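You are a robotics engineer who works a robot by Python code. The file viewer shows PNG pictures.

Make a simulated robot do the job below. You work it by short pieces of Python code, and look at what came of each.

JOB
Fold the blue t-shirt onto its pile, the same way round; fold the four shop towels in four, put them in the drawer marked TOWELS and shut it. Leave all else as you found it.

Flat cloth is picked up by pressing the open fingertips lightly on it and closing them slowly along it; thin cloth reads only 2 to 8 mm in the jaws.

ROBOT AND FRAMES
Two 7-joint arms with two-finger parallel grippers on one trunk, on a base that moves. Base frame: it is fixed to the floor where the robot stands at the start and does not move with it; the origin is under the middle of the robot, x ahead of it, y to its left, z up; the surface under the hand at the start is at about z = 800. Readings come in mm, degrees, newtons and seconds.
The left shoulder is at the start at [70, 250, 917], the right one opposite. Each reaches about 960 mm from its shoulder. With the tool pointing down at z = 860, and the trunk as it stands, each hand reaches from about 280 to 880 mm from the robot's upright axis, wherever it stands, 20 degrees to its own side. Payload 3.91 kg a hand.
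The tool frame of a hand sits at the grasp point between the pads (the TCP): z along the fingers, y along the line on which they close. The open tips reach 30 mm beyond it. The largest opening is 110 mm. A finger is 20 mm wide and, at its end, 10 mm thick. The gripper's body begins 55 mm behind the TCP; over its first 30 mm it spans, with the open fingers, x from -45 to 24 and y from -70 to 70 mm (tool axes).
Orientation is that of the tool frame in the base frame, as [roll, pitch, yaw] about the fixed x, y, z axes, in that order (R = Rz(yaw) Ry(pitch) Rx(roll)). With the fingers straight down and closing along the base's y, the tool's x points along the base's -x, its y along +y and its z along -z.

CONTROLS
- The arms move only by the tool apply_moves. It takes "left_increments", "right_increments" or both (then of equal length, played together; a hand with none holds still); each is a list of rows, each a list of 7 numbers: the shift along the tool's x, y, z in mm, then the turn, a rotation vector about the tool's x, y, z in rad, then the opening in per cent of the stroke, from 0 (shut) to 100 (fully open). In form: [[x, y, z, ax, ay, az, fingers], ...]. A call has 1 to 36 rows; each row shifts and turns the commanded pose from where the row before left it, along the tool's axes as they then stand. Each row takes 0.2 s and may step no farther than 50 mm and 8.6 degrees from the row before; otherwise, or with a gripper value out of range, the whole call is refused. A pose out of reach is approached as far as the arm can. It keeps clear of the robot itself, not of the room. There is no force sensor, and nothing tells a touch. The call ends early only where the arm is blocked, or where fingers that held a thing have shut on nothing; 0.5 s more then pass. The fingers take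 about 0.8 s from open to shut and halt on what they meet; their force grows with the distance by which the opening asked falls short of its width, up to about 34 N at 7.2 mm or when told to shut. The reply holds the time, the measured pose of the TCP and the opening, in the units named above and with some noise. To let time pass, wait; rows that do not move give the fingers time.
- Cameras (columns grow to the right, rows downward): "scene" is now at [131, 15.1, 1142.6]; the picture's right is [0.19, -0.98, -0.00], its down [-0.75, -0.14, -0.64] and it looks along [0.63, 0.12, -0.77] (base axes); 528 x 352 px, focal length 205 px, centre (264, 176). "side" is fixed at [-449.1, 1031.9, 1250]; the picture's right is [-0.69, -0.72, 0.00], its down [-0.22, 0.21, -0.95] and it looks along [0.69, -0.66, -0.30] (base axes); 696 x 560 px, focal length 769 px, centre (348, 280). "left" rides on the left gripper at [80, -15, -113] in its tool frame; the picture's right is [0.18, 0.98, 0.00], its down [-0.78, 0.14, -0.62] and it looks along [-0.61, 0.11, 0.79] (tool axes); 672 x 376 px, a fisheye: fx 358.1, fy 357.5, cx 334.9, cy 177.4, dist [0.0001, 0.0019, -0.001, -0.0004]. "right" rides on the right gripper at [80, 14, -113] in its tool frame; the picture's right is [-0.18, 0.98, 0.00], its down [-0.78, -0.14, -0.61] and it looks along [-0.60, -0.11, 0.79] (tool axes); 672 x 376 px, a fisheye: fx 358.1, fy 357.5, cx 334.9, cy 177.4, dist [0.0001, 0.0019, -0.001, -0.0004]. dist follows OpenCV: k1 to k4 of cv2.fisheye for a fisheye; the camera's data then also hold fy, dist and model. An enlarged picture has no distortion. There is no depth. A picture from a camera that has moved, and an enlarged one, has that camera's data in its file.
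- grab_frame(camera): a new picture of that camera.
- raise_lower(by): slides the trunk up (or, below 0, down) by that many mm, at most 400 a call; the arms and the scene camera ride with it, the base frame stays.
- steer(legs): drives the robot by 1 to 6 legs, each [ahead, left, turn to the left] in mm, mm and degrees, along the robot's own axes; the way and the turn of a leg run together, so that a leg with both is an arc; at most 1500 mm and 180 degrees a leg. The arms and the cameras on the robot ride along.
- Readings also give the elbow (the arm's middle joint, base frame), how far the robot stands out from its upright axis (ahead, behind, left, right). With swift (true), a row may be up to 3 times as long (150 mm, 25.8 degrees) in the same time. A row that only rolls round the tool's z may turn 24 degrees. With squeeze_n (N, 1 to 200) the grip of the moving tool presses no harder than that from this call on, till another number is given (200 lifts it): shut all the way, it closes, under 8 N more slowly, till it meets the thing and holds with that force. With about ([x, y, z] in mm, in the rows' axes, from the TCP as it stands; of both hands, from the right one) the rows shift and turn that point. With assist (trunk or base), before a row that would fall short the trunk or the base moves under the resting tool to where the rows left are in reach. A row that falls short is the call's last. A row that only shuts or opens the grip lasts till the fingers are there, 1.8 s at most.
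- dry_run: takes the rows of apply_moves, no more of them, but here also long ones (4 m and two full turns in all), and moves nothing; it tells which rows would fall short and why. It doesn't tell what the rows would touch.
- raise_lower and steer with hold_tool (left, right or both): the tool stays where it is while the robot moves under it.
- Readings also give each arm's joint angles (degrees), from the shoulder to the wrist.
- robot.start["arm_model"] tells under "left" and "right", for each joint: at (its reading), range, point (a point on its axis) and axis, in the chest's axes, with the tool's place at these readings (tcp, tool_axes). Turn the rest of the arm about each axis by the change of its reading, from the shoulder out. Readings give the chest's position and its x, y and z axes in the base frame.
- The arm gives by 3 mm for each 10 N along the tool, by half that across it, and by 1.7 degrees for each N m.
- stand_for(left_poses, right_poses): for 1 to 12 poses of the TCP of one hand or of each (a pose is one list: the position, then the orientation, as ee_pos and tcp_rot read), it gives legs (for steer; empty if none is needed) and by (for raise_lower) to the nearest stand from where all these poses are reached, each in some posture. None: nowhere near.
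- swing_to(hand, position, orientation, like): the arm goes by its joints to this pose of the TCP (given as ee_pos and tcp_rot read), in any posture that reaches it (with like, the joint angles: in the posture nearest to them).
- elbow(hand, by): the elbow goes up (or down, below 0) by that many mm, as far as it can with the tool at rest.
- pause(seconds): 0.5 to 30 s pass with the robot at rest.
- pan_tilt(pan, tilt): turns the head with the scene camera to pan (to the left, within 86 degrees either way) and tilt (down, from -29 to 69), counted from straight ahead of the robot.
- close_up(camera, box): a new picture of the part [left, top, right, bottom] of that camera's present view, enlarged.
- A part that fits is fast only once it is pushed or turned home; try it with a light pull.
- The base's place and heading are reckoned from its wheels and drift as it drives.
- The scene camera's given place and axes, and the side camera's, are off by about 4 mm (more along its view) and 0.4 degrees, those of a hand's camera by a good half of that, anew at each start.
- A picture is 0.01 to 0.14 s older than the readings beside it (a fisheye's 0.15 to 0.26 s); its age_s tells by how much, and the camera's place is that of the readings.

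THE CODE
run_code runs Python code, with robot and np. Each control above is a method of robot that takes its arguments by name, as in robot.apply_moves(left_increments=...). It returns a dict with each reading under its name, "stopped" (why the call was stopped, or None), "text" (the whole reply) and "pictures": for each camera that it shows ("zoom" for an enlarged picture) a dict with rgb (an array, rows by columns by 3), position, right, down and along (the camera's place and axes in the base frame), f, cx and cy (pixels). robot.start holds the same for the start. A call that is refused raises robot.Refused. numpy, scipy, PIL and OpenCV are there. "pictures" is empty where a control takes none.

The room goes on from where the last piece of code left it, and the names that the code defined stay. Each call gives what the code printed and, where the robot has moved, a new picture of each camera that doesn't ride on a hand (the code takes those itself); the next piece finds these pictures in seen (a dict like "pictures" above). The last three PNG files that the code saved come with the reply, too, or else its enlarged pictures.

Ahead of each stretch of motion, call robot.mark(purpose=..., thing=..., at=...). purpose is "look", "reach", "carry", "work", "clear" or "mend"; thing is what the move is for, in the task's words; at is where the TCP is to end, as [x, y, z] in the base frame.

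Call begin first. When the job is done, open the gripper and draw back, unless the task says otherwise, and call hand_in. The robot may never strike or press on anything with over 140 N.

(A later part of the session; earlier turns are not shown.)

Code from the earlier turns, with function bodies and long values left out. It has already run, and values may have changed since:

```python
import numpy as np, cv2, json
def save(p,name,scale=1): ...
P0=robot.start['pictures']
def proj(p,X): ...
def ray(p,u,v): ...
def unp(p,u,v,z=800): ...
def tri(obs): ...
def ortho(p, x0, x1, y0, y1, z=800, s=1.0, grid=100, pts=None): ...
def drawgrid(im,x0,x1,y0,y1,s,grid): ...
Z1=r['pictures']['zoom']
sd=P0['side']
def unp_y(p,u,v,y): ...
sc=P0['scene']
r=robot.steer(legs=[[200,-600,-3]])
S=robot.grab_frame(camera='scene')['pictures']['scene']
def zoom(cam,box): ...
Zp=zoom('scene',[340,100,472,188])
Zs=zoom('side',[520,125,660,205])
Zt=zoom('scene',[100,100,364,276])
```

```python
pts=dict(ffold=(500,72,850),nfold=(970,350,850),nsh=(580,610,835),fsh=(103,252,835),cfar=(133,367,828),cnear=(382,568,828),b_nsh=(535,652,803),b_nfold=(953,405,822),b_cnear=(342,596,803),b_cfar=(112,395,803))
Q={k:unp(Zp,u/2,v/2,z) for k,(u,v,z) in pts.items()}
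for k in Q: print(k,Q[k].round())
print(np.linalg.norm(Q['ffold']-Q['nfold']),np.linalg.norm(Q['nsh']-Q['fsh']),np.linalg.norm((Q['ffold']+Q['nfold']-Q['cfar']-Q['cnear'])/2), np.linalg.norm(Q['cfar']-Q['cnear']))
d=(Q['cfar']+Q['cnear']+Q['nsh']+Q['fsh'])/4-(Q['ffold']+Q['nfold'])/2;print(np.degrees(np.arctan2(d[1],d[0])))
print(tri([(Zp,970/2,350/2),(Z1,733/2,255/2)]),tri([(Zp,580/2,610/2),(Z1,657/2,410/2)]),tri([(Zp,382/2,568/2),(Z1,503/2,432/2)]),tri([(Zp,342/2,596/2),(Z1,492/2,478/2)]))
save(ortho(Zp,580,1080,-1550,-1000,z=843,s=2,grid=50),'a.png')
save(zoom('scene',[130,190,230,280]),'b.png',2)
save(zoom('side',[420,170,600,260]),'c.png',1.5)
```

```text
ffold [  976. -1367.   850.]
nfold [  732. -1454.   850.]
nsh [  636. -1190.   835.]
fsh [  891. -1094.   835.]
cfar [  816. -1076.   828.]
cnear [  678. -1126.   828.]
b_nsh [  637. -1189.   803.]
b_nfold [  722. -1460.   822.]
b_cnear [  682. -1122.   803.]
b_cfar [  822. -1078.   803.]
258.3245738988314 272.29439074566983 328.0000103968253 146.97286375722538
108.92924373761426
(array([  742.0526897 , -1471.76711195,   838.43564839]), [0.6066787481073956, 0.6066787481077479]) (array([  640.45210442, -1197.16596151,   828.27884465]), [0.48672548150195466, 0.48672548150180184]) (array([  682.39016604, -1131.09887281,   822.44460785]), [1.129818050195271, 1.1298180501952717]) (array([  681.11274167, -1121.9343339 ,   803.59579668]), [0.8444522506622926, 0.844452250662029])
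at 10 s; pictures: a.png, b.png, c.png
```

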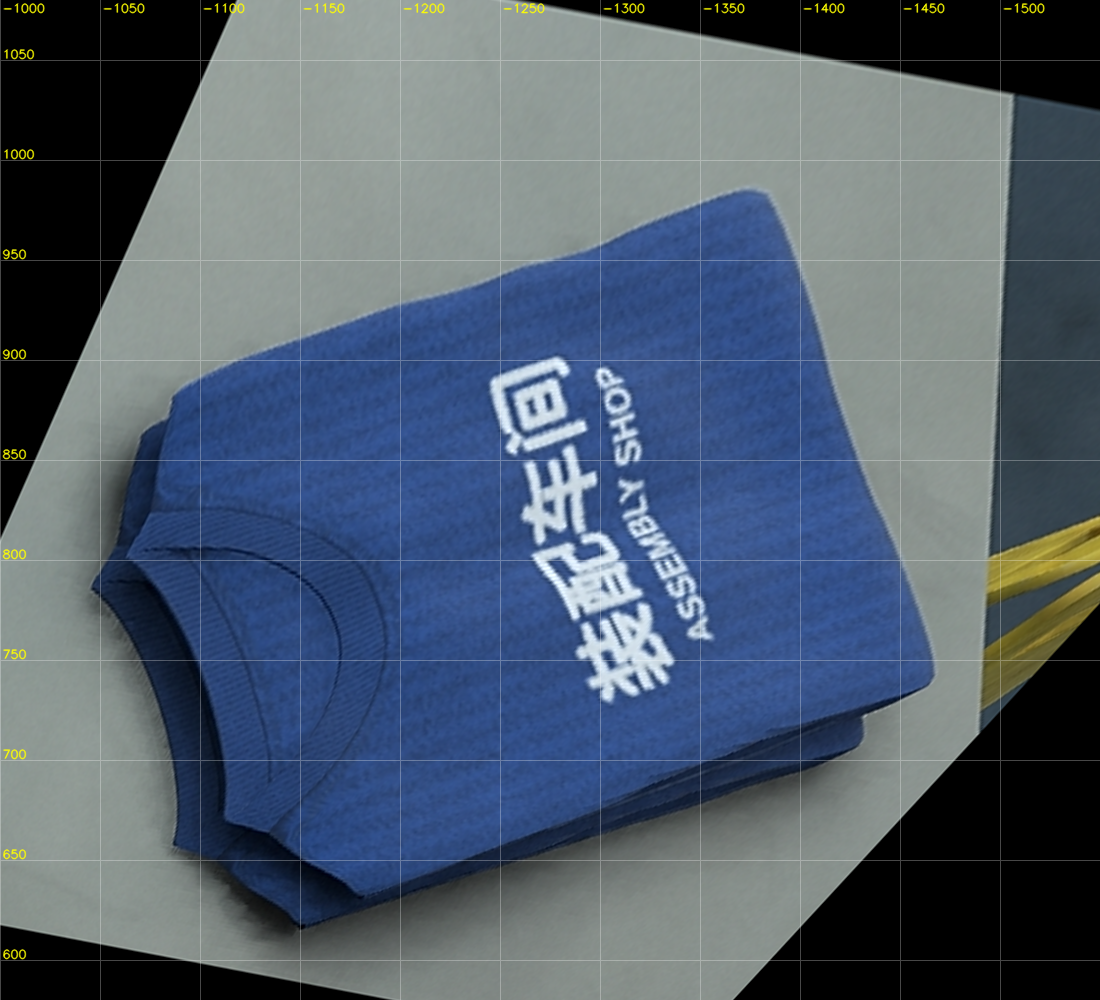

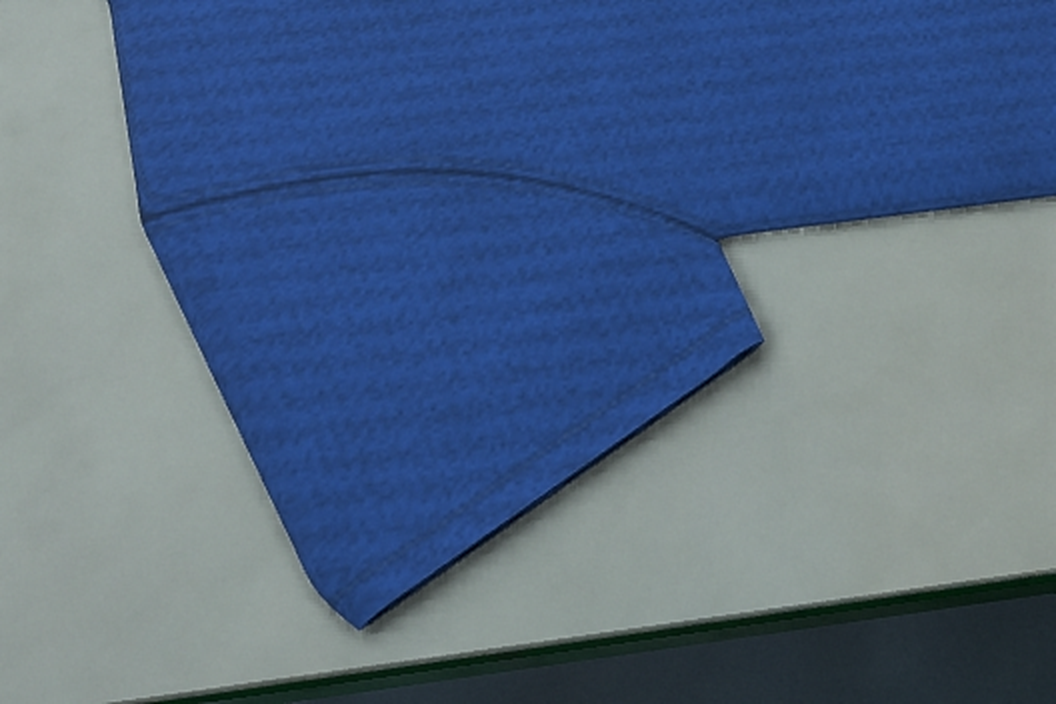

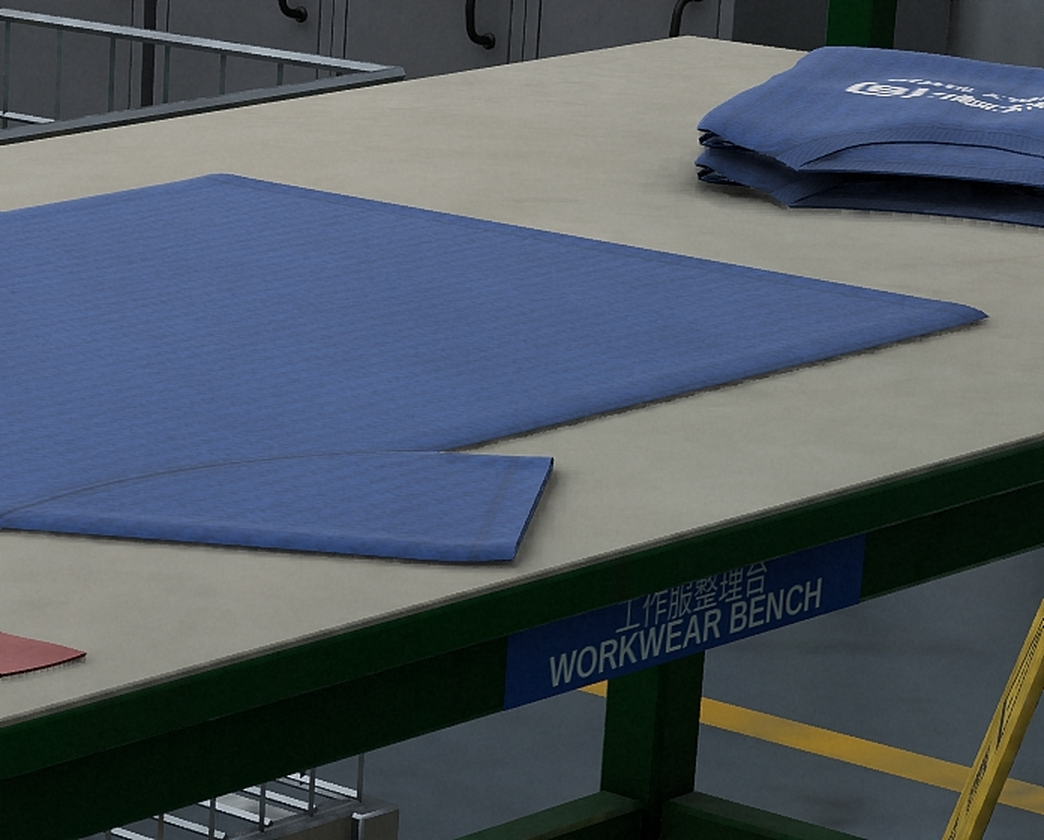

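```python
from scipy.spatial.transform import Rotation as Rot, Slerp
import time
def Rz(a): return Rot.from_euler('z',a,degrees=True)
DOWN=Rot.from_euler('xyz',[180,0,180],degrees=True)
def ori(yaw=0,lean=0,side=0):
    # yaw: turn about z from the default; lean>0: wrist leans along the hand's forward (+x at yaw 0); side>0: wrist leans to the hand's left
    return Rz(yaw)*Rot.from_euler('y',lean,degrees=True)*Rot.from_euler('x',-side,degrees=True)*DOWN
CMD={};LAST={}
def sync(r,hands=('left','right')):
    LAST.update(r)
    for h in hands:
        CMD[h]=dict(p=np.array(r[h+'_ee_pos'],float),R=Rot.from_euler('xyz',r[h+'_tcp_rot'],degrees=True),g=CMD.get(h,{}).get('g',110.))
def W(tip,R,g,tipoff=30):
    # waypoint from the fingertip's place
    return (np.array(tip,float)-R.apply([0,0,tipoff]),R,g)
def tipof(h):
    return CMD[h]['p']+CMD[h]['R'].apply([0,0,30])
def cur(h): return (CMD[h]['p'].copy(),CMD[h]['R'],CMD[h]['g'])
def rows_of(h,poses,start=None):
    p,R,g=start or cur(h);rows=[]
    for q,Q,gg in poses:
        d=R.inv().apply(q-p);w=(R.inv()*Q).as_rotvec()
        rows.append([float(x) for x in d]+[float(x) for x in w]+[float(np.clip(gg/110*100,0,100))]);p,R=q,Q
    return rows
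from scipy.interpolate import PchipInterpolator
def plan(wps,v=40,w=7,n=None,ease=True,starts=None,nmin=2):
    # wps: {hand:[(p,R,g),...]} equal lengths -> smooth sampled poses, in step
    hs=list(wps);full={h:[(starts or {}).get(h) or cur(h)]+list(wps[h]) for h in hs}
    m=len(full[hs[0]]);seg=np.zeros(m-1)
    for h in hs:
        f=full[h]
        for i in range(m-1):
            seg[i]=max(seg[i],np.linalg.norm(f[i+1][0]-f[i][0])/v,np.degrees((f[i][1].inv()*f[i+1][1]).magnitude())/w,1e-3)
    t=np.r_[0,np.cumsum(seg)];T=t[-1]
    N=n or max(nmin,int(np.ceil(T+(1.5 if ease else 0))))
    while True:
        wt=np.ones(N)
        if ease and N>=4: wt[0]=.5;wt[-1]=.4;wt[-2]=.8
        ts=np.minimum(np.cumsum(wt)/wt.sum()*T,T);out={};ok=True
        for h in hs:
            f=full[h]
            P=PchipInterpolator(t,np.array([a[0] for a in f]))(ts) if m>2 else np.array([f[0][0]+(f[1][0]-f[0][0])*x/T for x in ts])
            Rs=Slerp(t,Rot.concatenate([a[1] for a in f]))(ts);G=np.interp(ts,t,[a[2] for a in f])
            out[h]=[(P[i],Rs[i],G[i]) for i in range(N)]
            rr=np.array(rows_of(h,out[h],f[0]))
            if np.linalg.norm(rr[:,:3],axis=1).max()>49.5 or np.degrees(np.linalg.norm(rr[:,3:6],axis=1)).max()>8.5: ok=False
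        if ok: return out
        N+=1
def cat(*ps):
    return {h:sum([p[h] for p in ps],[]) for h in ps[0]}
def ends(p): return {h:p[h][-1] for h in p}
def report(r):
    for h in ('left','right'):
        e=np.array(r[h+'_ee_pos'])-CMD[h]['p'];Rm=Rot.from_euler('xyz',r[h+'_tcp_rot'],degrees=True)
        print(h,'tip',(np.array(r[h+'_ee_pos'])+Rm.apply([0,0,30])).round(1),'err',e.round(1),'rot err %.1f'%np.degrees((Rm.inv()*CMD[h]['R']).magnitude()),'w',r[h+'_gripper_width'],'q',np.round(r[h+'_joint angles']).astype(int).tolist(),'elb',np.round(r[h+'_elbow']).astype(int).tolist())
    if r['stopped']: print('STOPPED',r['stopped'])
def play(poses,quiet=False,**kw):
    N=len(next(iter(poses.values())))
    for i in range(0,N,36):
        a={h+'_increments':rows_of(h,poses[h][i:i+36]) for h in poses}
        r=robot.apply_moves(**a,**kw);LAST.update(r)
        for h in poses:
            p,R,g=poses[h][i:i+36][-1];CMD[h]=dict(p=np.array(p),R=R,g=g)
        if r['stopped']:
            report(r);print(r['text'][:400]);sync(r,list(poses));raise RuntimeError('stopped')
    if not quiet: report(r)
    return r
def dry(poses,shift=None):
    a={}
    for h in poses:
        ps=poses[h] if shift is None else [(p-np.array(shift),R,g) for p,R,g in poses[h]]
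        if len(ps)>36: ps=[ps[int(round(i))] for i in np.linspace(0,len(ps)-1,36)]
        a[h+'_increments']=rows_of(h,ps)
    r=robot.dry_run(**a);print(r['text']);return r
def grab(c): return robot.grab_frame(camera=c)['pictures'][c]
def hands_pic(name='h.png',scale=1):
    L=grab('left');R=grab('right');save(np.vstack([L['rgb'][::-1,::-1],R['rgb'][::-1,::-1]]),name,scale);return L,R
sync(r0:=robot.pause(seconds=0.5))
O=np.array([884,-209.5,0]);U=np.array([.9986,-.052,0]);V=np.array([-.052,-.9986,0])
def sh(u,v,z): return O+U*u+V*v+np.array([0,0,z])
Y=-3
pre={'left':[W(sh(-350,173,830),ori(Y),44)],'right':[W(sh(-235,671,830),ori(Y),44)]}
p1=plan(pre);print(len(p1['left']));dry(p1)
p2=plan({'left':[W(sh(-350,173,803),ori(Y),44),W(sh(-140,173,990),ori(Y,10),0)],'right':[W(sh(-235,671,803),ori(Y),44),W(sh(-135,671,890),ori(Y,10),0)]},starts=ends(p1))
dry(cat(p1,p2))
dry({'left':[W(sh(-140,173,990),ori(Y,10),0),W(sh(76,173,820),ori(Y,45),0)],'right':[W(sh(-135,671,890),ori(Y,10),0),W(sh(-39,671,820),ori(Y,45),0)]},shift=[240,-12,0])
dry({'left':[W(sh(350,173,803),ori(Y,0),0),W(sh(-76,173,820),ori(Y,-45),0)],'right':[W(sh(235,671,803),ori(Y,0),0),W(sh(39,671,820),ori(Y,-45),0)]},shift=[240,-12,0])
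```

```text
10
every row is in reach
every row is in reach
left hand would fall short: row 1 (row 1: joint 4 at its end (1 is at the shoulder); short by 10.0 mm and 0.0 degrees; another posture of the arm reaches the last pose; with assist the robot looks for a place from which the rows are in reach)
left hand would fall short: row 2 (row 2: joint 4 at its end (1 is at the shoulder); short by 61.0 mm and 6.0 degrees; the last pose is in reach with the trunk moved by 50.0 mm; with assist the robot looks for a place from which the rows are in reach)
at 11 s; pictures: scene, side
```

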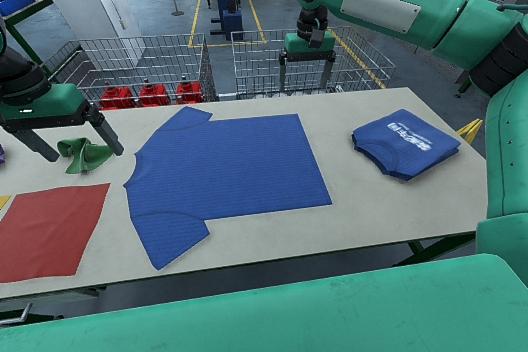

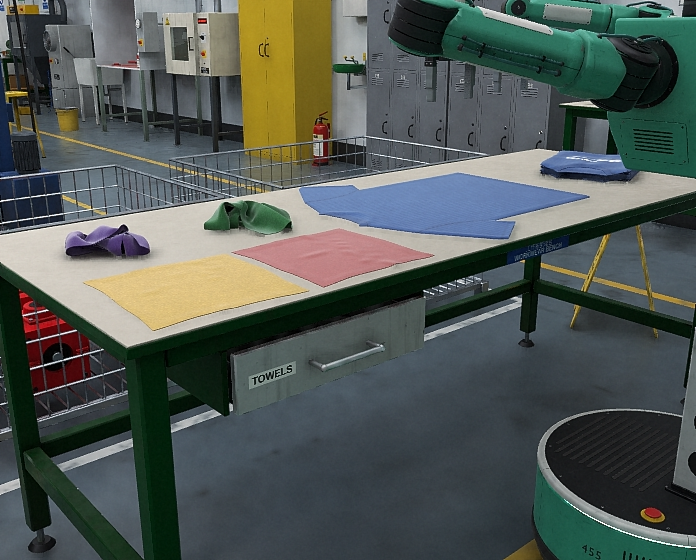

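```python
robot.mark(purpose='reach',thing='blue t-shirt, near sleeve and hem corner',at=W(sh(-350,173,803),ori(Y),44)[0].tolist())
p1=plan({'left':[W(sh(-345,170,880),ori(Y),50),W(sh(-350,173,822),ori(Y),44)],'right':[W(sh(-220,668,880),ori(Y),50),W(sh(-235,671,822),ori(Y),44)]})
r=play(p1)
L,R=hands_pic('a.png',1.5)
def mark_pts(p,pts,flip=True,scale=1.5):
    im=cv2.resize(p['rgb'],None,fx=scale,fy=scale,interpolation=cv2.INTER_CUBIC)
    for q in pts:
        u,v=proj(p,q)*scale;cv2.drawMarker(im,(int(u),int(v)),(255,0,255),cv2.MARKER_CROSS,10,1)
    return im[::-1,::-1].copy() if flip else im
a=ortho(L,440,640,-480,-260,z=803,s=3,grid=20);b=ortho(R,520,720,-980,-760,z=803,s=3,grid=20)
save(np.hstack([a,b]),'b.png')
```

```text
left tip [ 543.6 -356.6  935.2] err [ 18.1   7.6 113.2] rot err 0.2 w 61.0 q [104, 67, -108, 144, 89, -83, 77] elb [456, 2, 1203]
right tip [ 651.7 -862.6  927.7] err [ 37.4   4.7 105.7] rot err 0.2 w 61.0 q [95, 56, -99, 122, 90, -84, 65] elb [461, -1180, 1186]
at 13 s; pictures: scene, side, a.png, b.png
```

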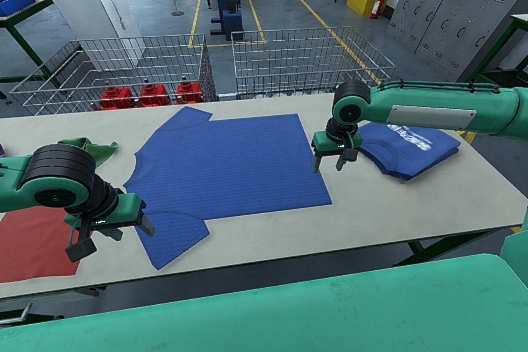

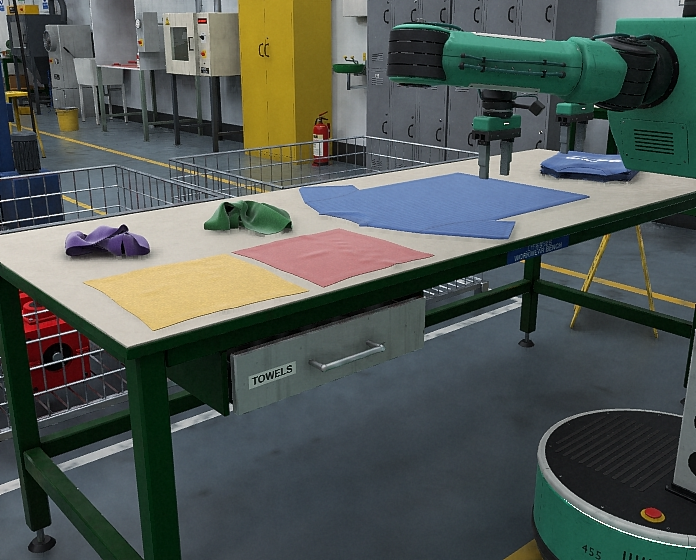

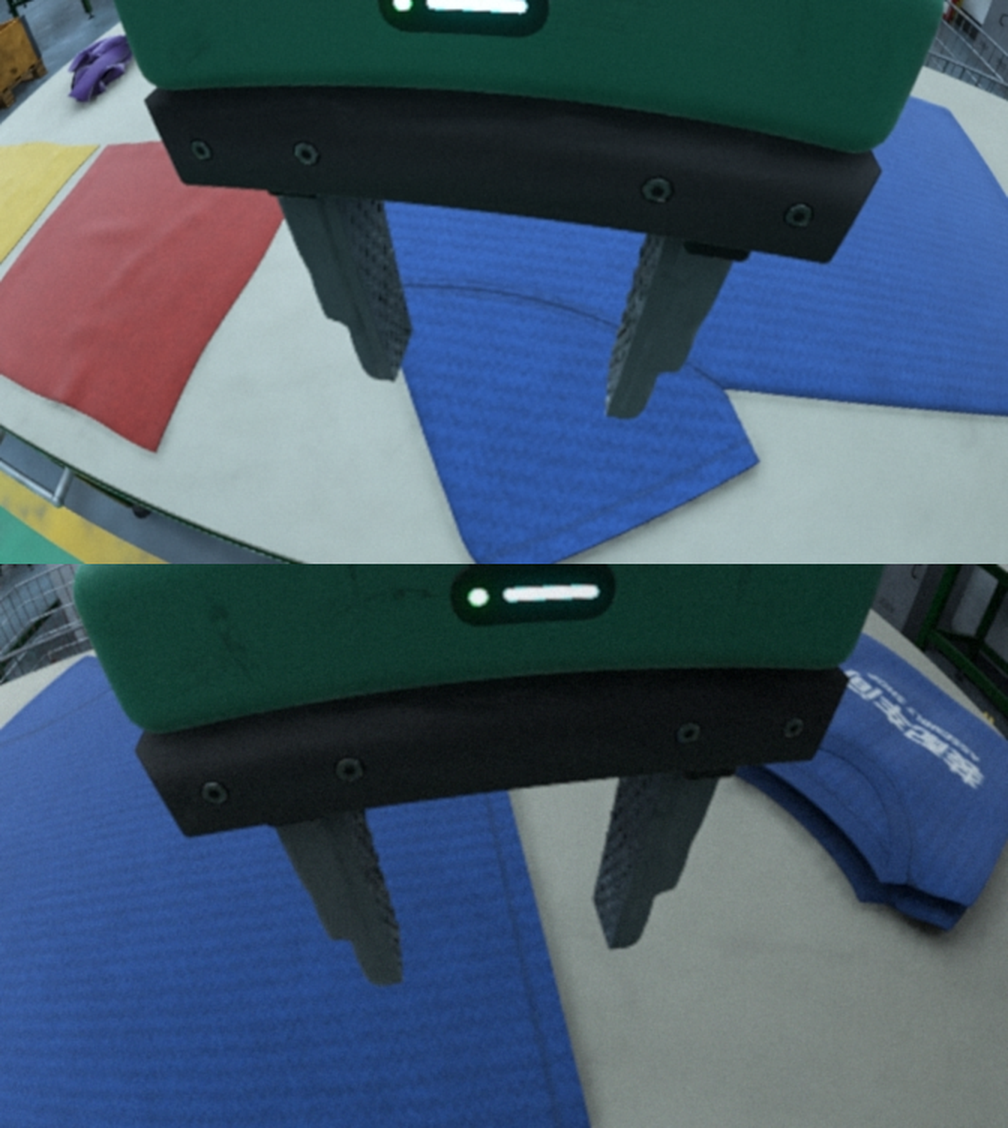

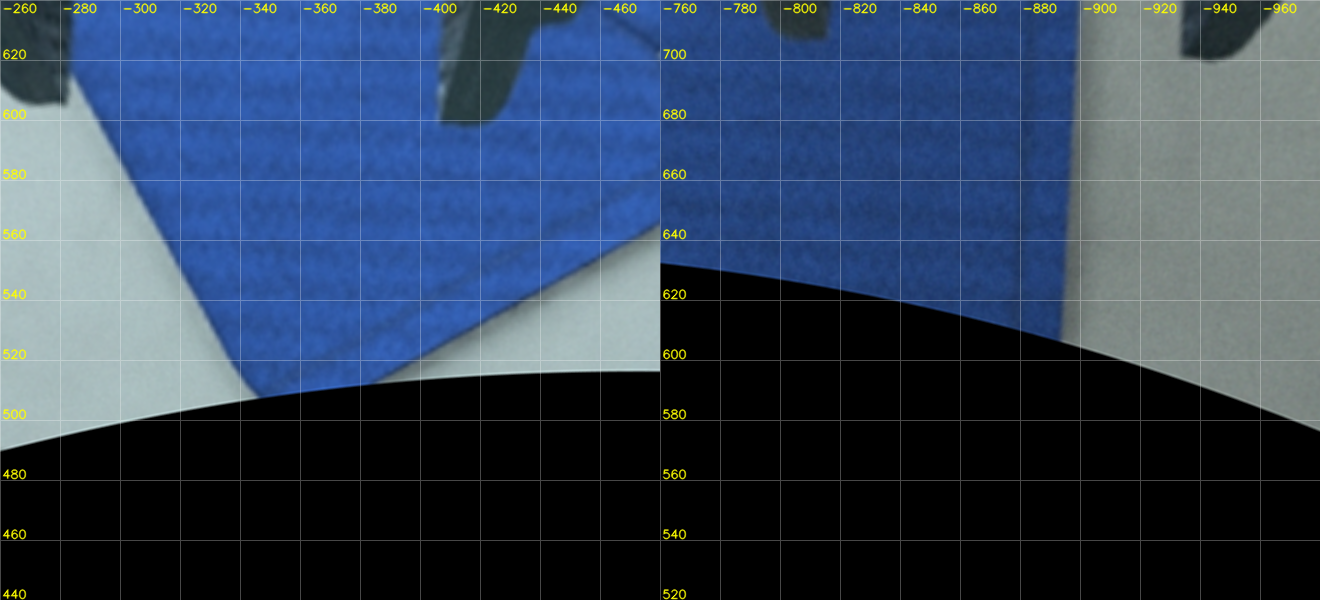

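```python
print(r['text'][:700]); print([k for k in r.keys()])
sync(r)
def play(poses,quiet=False,check=True,tol=12,**kw):
    N=len(next(iter(poses.values())))
    for i in range(0,N,36):
        a={h+'_increments':rows_of(h,poses[h][i:i+36]) for h in poses}
        if check:
            d=robot.dry_run(**a)
            if 'every row is in reach' not in d['text']: print(d['text']);raise RuntimeError('dry run failed')
        r=robot.apply_moves(**a,**kw);LAST.update(r)
        for h in poses:
            p,R,g=poses[h][i:i+36][-1];CMD[h]=dict(p=np.array(p),R=R,g=g)
        bad=any(np.linalg.norm(np.array(r[h+'_ee_pos'])-CMD[h]['p'])>tol for h in poses)
        if r['stopped'] or bad:
            report(r);print(r['text']);sync(r,list(poses));raise RuntimeError('stopped')
    if not quiet: report(r)
    return r
CMD['left']['g']=CMD['right']['g']=61
p1=plan({'left':[W(sh(-340,171,870),ori(Y,3),50),W(sh(-350,173,822),ori(Y,3),44)],'right':[W(sh(-220,668,870),ori(Y),50),W(sh(-235,671,822),ori(Y),44)]})
r=play(p1)
L,R=hands_pic('a.png',1.5)
a=ortho(L,440,640,-480,-260,z=803,s=3,grid=20);b=ortho(R,520,720,-980,-760,z=803,s=3,grid=20)
save(np.hstack([a,b]),'b.png')
```

```text
time_s: 13.3
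left_ee_pos: [543.6, -356.5, 965.2]
left_tcp_rot: [-179.9, 0.1, 177.1]
left_gripper_width: 61.0
left_joint angles: [104.0, 66.6, -107.6, 144.4, 89.2, -82.7, 77.1]
left_elbow: [455.9, 2.0, 1202.9]
left hand out of reach, approached as far as the arm can: row 7 (row 7: joint 4 at its end (1 is at the shoulder); short by 7.0 mm and 0.0 degrees)
right_ee_pos: [651.8, -862.6, 957.7]
right_tcp_rot: [-180.0, -0.1, 177.2]
right_gripper_width: 61.0
right_joint angles: [95.4, 55.9, -99.2, 121.8, 89.9, -84.4, 65.4]
right_elbow: [460.9, -1180.1, 1185.9]
left joints allow a turn about the tool's z of: [240.0, -90.0]
right joints allow a turn about the tool's z of: [100.0, -230.0]
trunk trave
['stopped', 'text', 'time_s', 'left_ee_pos', 'left_tcp_rot', 'left_gripper_width', 'left_joint angles', 'left_elbow', 'left hand out of reach, approached as far as the arm can', 'right_ee_pos', 'right_tcp_rot', 'right_gripper_width', 'right_joint angles', 'right_elbow', "left joints allow a turn about the tool's z of", "right joints allow a turn about the tool's z of", 'trunk travel left (down, up)', 'robot x, y, heading', 'stands out', 'chest position', 'chest axes', 'head pan, tilt', 'pictures']
left tip [ 524.7 -363.7  821.5] err [-0.6  0.3 -0.6] rot err 0.4 w 42.9 q [90, 62, -117, 141, 71, -74, 82] elb [487, -15, 1157]
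right tip [ 613.9 -866.5  821. ] err [-0.4  0.8 -1. ] rot err 0.2 w 42.9 q [86, 57, -106, 125, 76, -75, 70] elb [452, -1186, 1143]
at 15 s; pictures: scene, side, a.png, b.png
```

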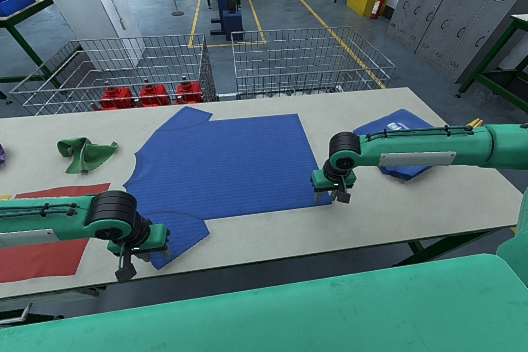

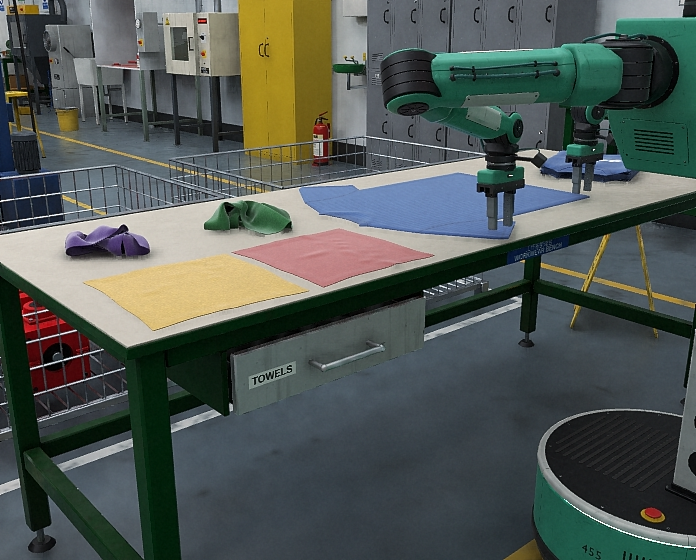

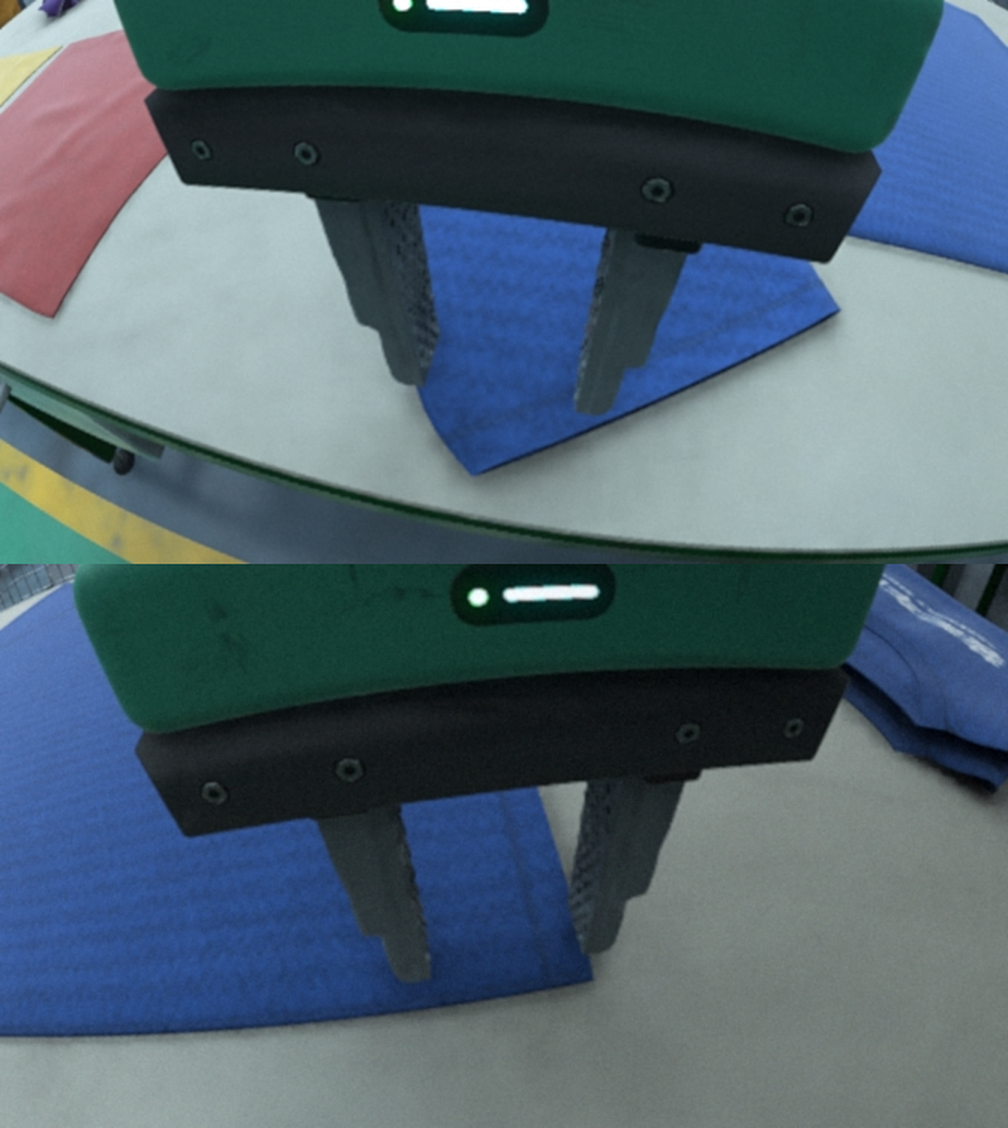

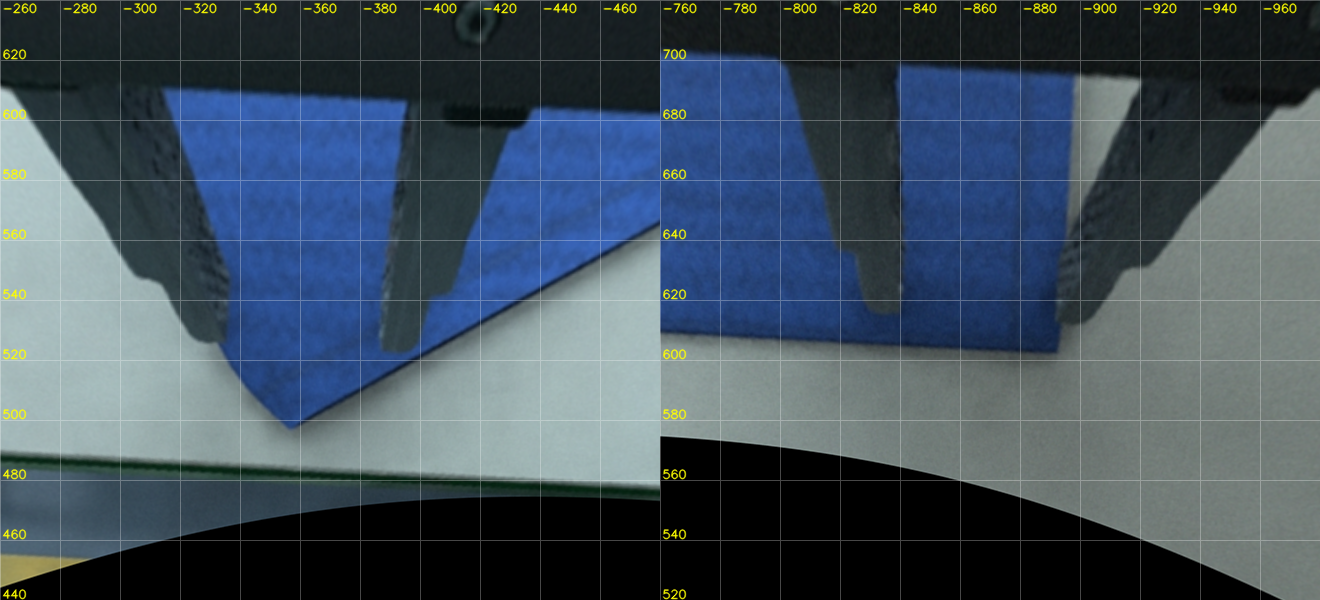

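```python
def tipm(r,h):
    Rm=Rot.from_euler('xyz',r[h+'_tcp_rot'],degrees=True);return np.array(r[h+'_ee_pos'])+Rm.apply([0,0,30])
gl=np.array([528,-367.]);gr=np.array([616,-860.])
r=play(plan({'left':[W([*gl,806],ori(Y,3),44)],'right':[W([*gr,806],ori(Y),44)]},v=10))
for z in (802,799):
    r=play(plan({'left':[W([*gl,z],ori(Y,3),44)],'right':[W([*gr,z],ori(Y),44)]},n=1))
    if min(tipm(r,h)[2]-z for h in ('left','right'))>1.2: break
L,R=hands_pic('a.png',1.5)
```

```text
left tip [ 526.9 -366.9  805.7] err [-0.9  0.1 -0.4] rot err 0.4 w 42.9 q [88, 60, -119, 139, 69, -72, 82] elb [496, -21, 1151]
right tip [ 616.3 -859.4  805.6] err [ 0.4  0.6 -0.4] rot err 0.2 w 42.9 q [84, 56, -107, 124, 74, -74, 71] elb [461, -1179, 1135]
left tip [ 526.8 -366.6  802.5] err [-1.1  0.4  0.5] rot err 0.3 w 42.9 q [88, 60, -119, 139, 68, -72, 82] elb [496, -22, 1151]
right tip [ 616.5 -859.1  805.1] err [0.5 1.  3.1] rot err 0.2 w 42.9 q [84, 56, -107, 123, 74, -74, 71] elb [462, -1179, 1135]
left tip [ 527.  -366.7  802. ] err [-1.   0.4  3. ] rot err 0.1 w 42.9 q [88, 60, -119, 139, 68, -72, 82] elb [496, -22, 1150]
right tip [ 616.5 -859.2  805. ] err [0.3 0.9 6. ] rot err 0.3 w 42.9 q [83, 56, -107, 123, 74, -74, 71] elb [461, -1179, 1135]
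at 17 s; pictures: scene, side, a.png
```

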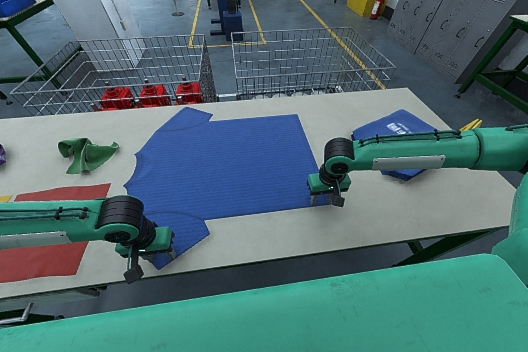

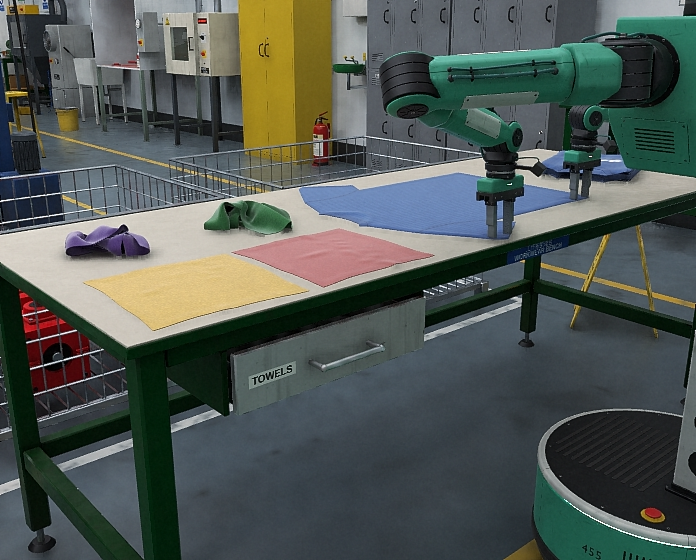

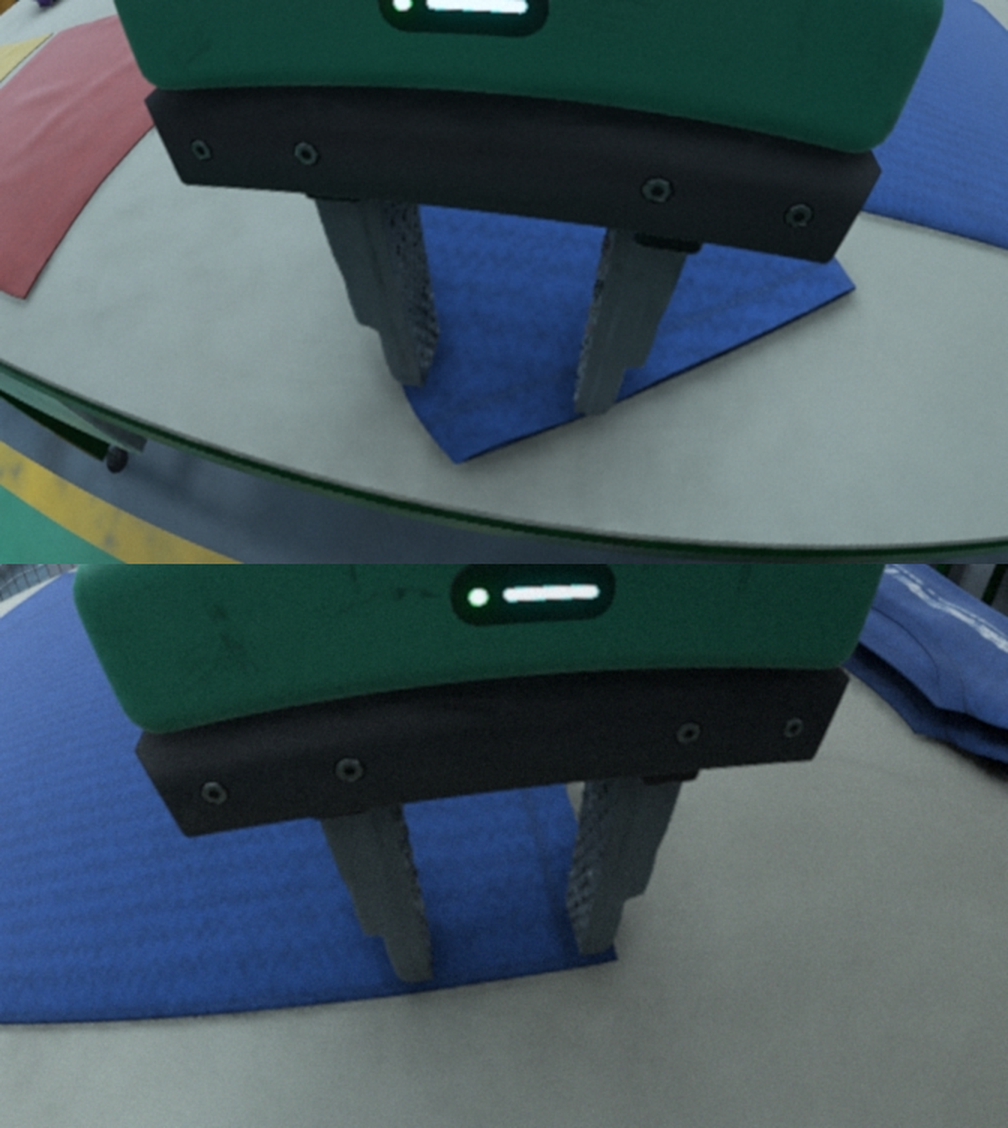

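```python
def close_slow(zs,n=7,g_end=0,move=None):
    out={}
    for h,z in zs.items():
        p,R,g=cur(h);q=p.copy();q[2]+=z-tipof(h)[2]
        mv=np.zeros(3) if not move or h not in move else np.array(move[h],float)
        out[h]=[(q+mv*(i+1)/n,R,g+(g_end-g)*(i+1)/n) for i in range(n)]+[(q+mv,R,g_end)]
    return out
robot.mark(purpose='work',thing='blue t-shirt, pinch the near side',at=CMD['left']['p'].tolist())
r=play(close_slow({'left':800.3,'right':803.3}))
L,R=hands_pic('a.png',1.5)
```

```text
left tip [ 527.3 -367.8  802.3] err [-0.7 -0.7  2. ] rot err 0.2 w 3.8 q [88, 60, -119, 139, 68, -72, 82] elb [496, -22, 1150]
right tip [ 616.3 -859.   805.3] err [0. 1. 2.] rot err 0.6 w 3.8 q [83, 56, -107, 124, 73, -74, 71] elb [460, -1180, 1134]
at 21 s; pictures: scene, side, a.png
```

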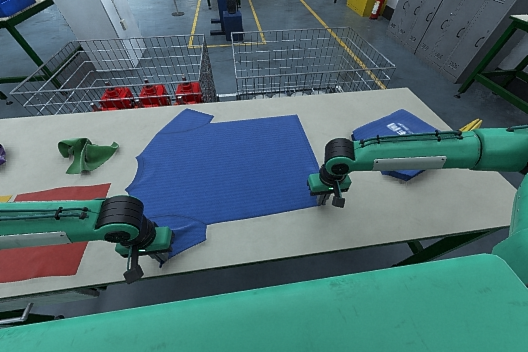

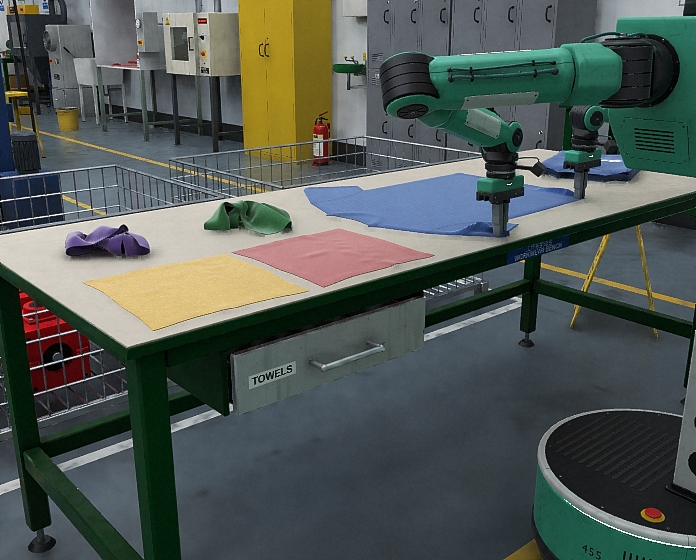

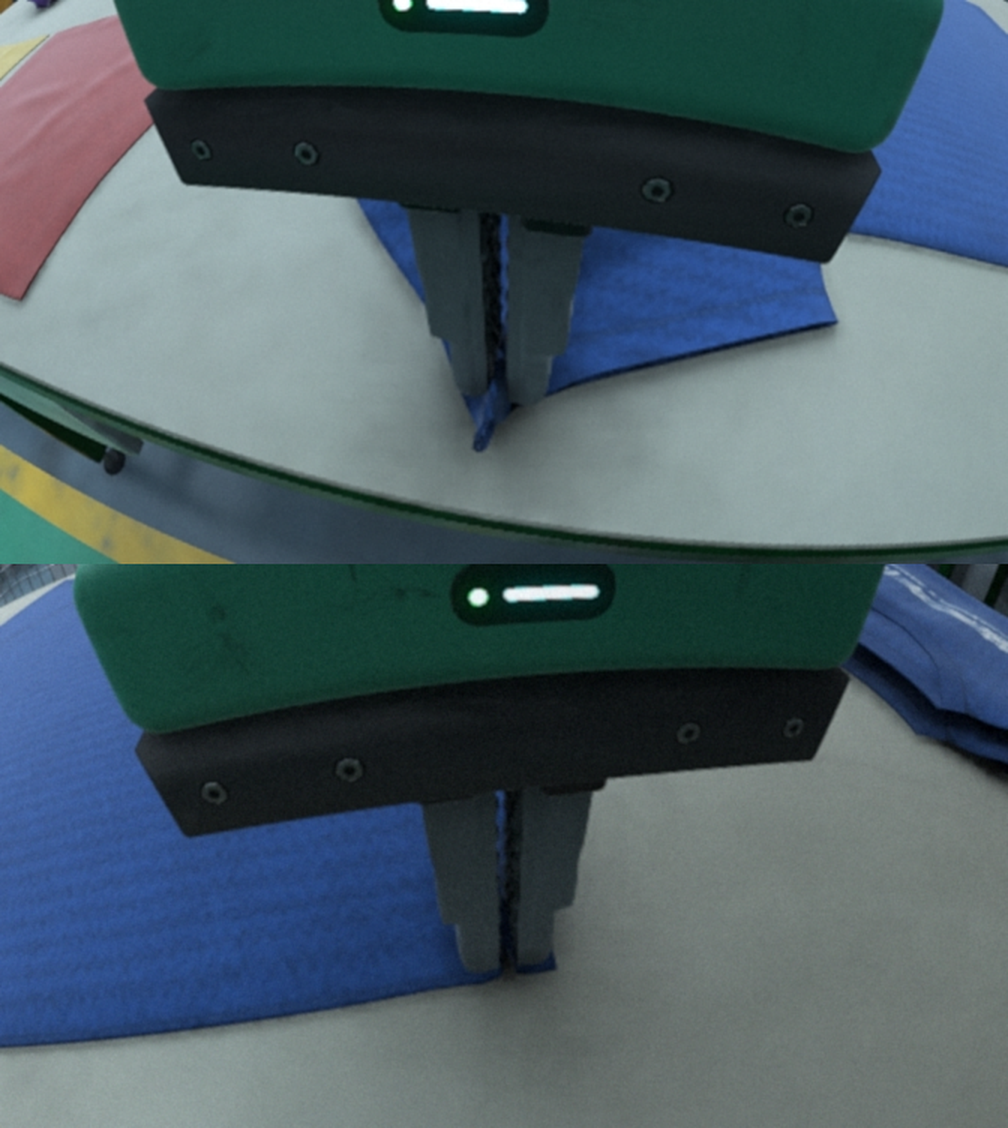

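```python
Zt=zoom('scene',[100,100,364,276]);
old=[(960,-214),(808,-205),(1094,-922),(601,-895),(1117,-510),(621,-482),(1254,-405),(498,-360),(1165,-530),(575,-498),(1092,-283),(672,-258)]
save(ortho(Zt,450,1300,-1000,-150,z=803,s=1.2,grid=50,pts=old),'c.png')
```

```text
at 23 s; pictures: c.png
```

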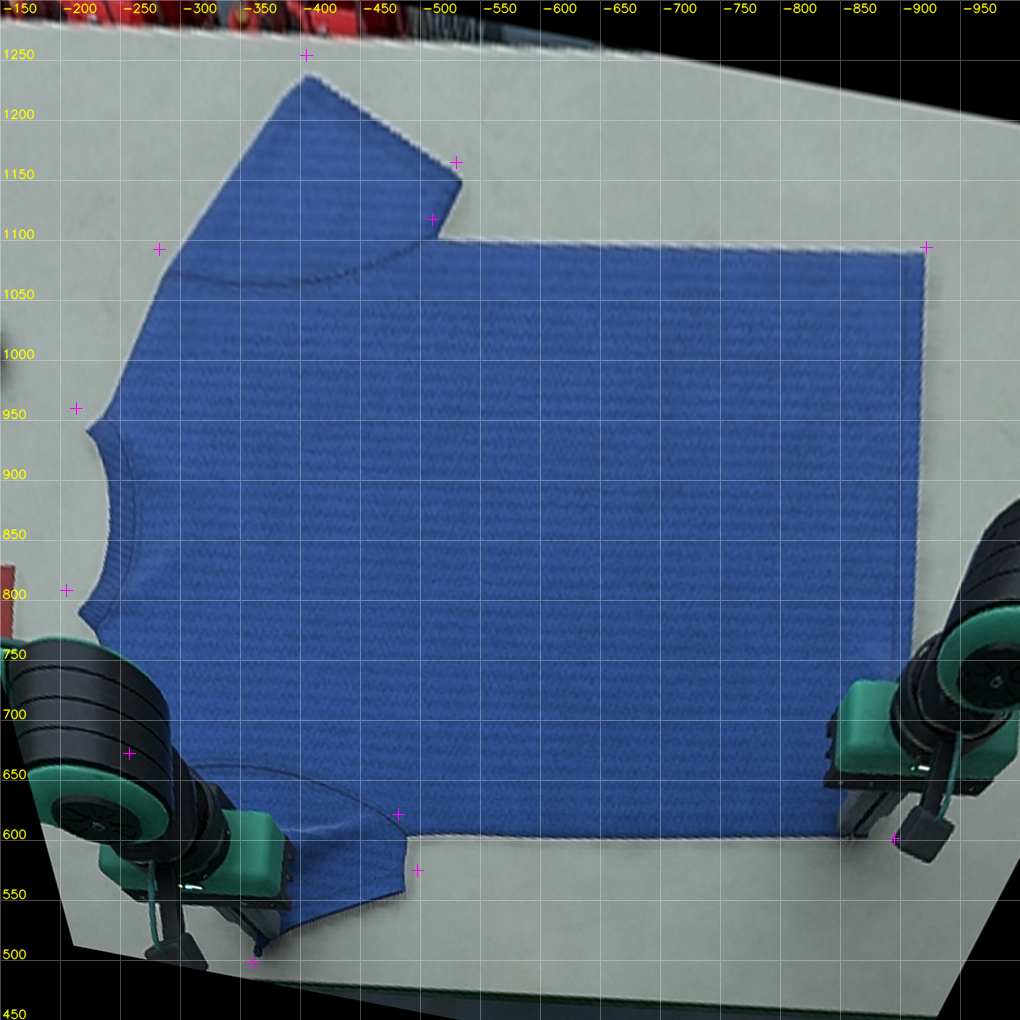

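```python
O=np.array([865,-218,0]);U=np.array([.9996,-.029,0]);V=np.array([-.029,-.9996,0]);Y=-2
wl=[W(sh(-290,170,865),ori(Y,5),0),W(sh(-200,176,945),ori(Y,8),0),W(sh(-125,178,972),ori(Y,12),0),W(sh(-40,178,930),ori(Y,16),0),W(sh(40,178,860),ori(Y,18),0),W(sh(73,178,820),ori(Y,18),0)]
wr=[W(sh(-210,647,835),ori(Y,5),0),W(sh(-168,645,870),ori(Y,12),0),W(sh(-132,645,882),ori(Y,20),0),W(sh(-95,645,865),ori(Y,28),0),W(sh(-60,646,837),ori(Y,36),0),W(sh(-45,647,822),ori(Y,40),0)]
robot.mark(purpose='work',thing='blue t-shirt, fold the near side over',at=wl[-1][0].tolist())
r=play(plan({'left':wl,'right':wr},v=30))
L,R=hands_pic('a.png',1.5)
Zt=zoom('scene',[100,100,364,276]);save(Zt,'b.png',2)
save(ortho(Zt,550,1300,-1000,-150,z=806,s=1.2,grid=50,pts=[sh(-136,v,0) for v in (30,200,400,600,700)]),'c.png')
```

```text
left tip [ 932.5 -398.6  818.5] err [-0.3 -0.6 -1.5] rot err 0.3 w 3.8 q [84, 16, -105, 36, 106, -92, 20] elb [657, -280, 1120]
right tip [ 801.4 -863.1  822.9] err [0.1 0.1 0.9] rot err 0.4 w 3.5 q [81, 22, -102, 48, 111, -109, 26] elb [605, -995, 1102]
at 28 s; pictures: scene, side, a.png, b.png, c.png
```

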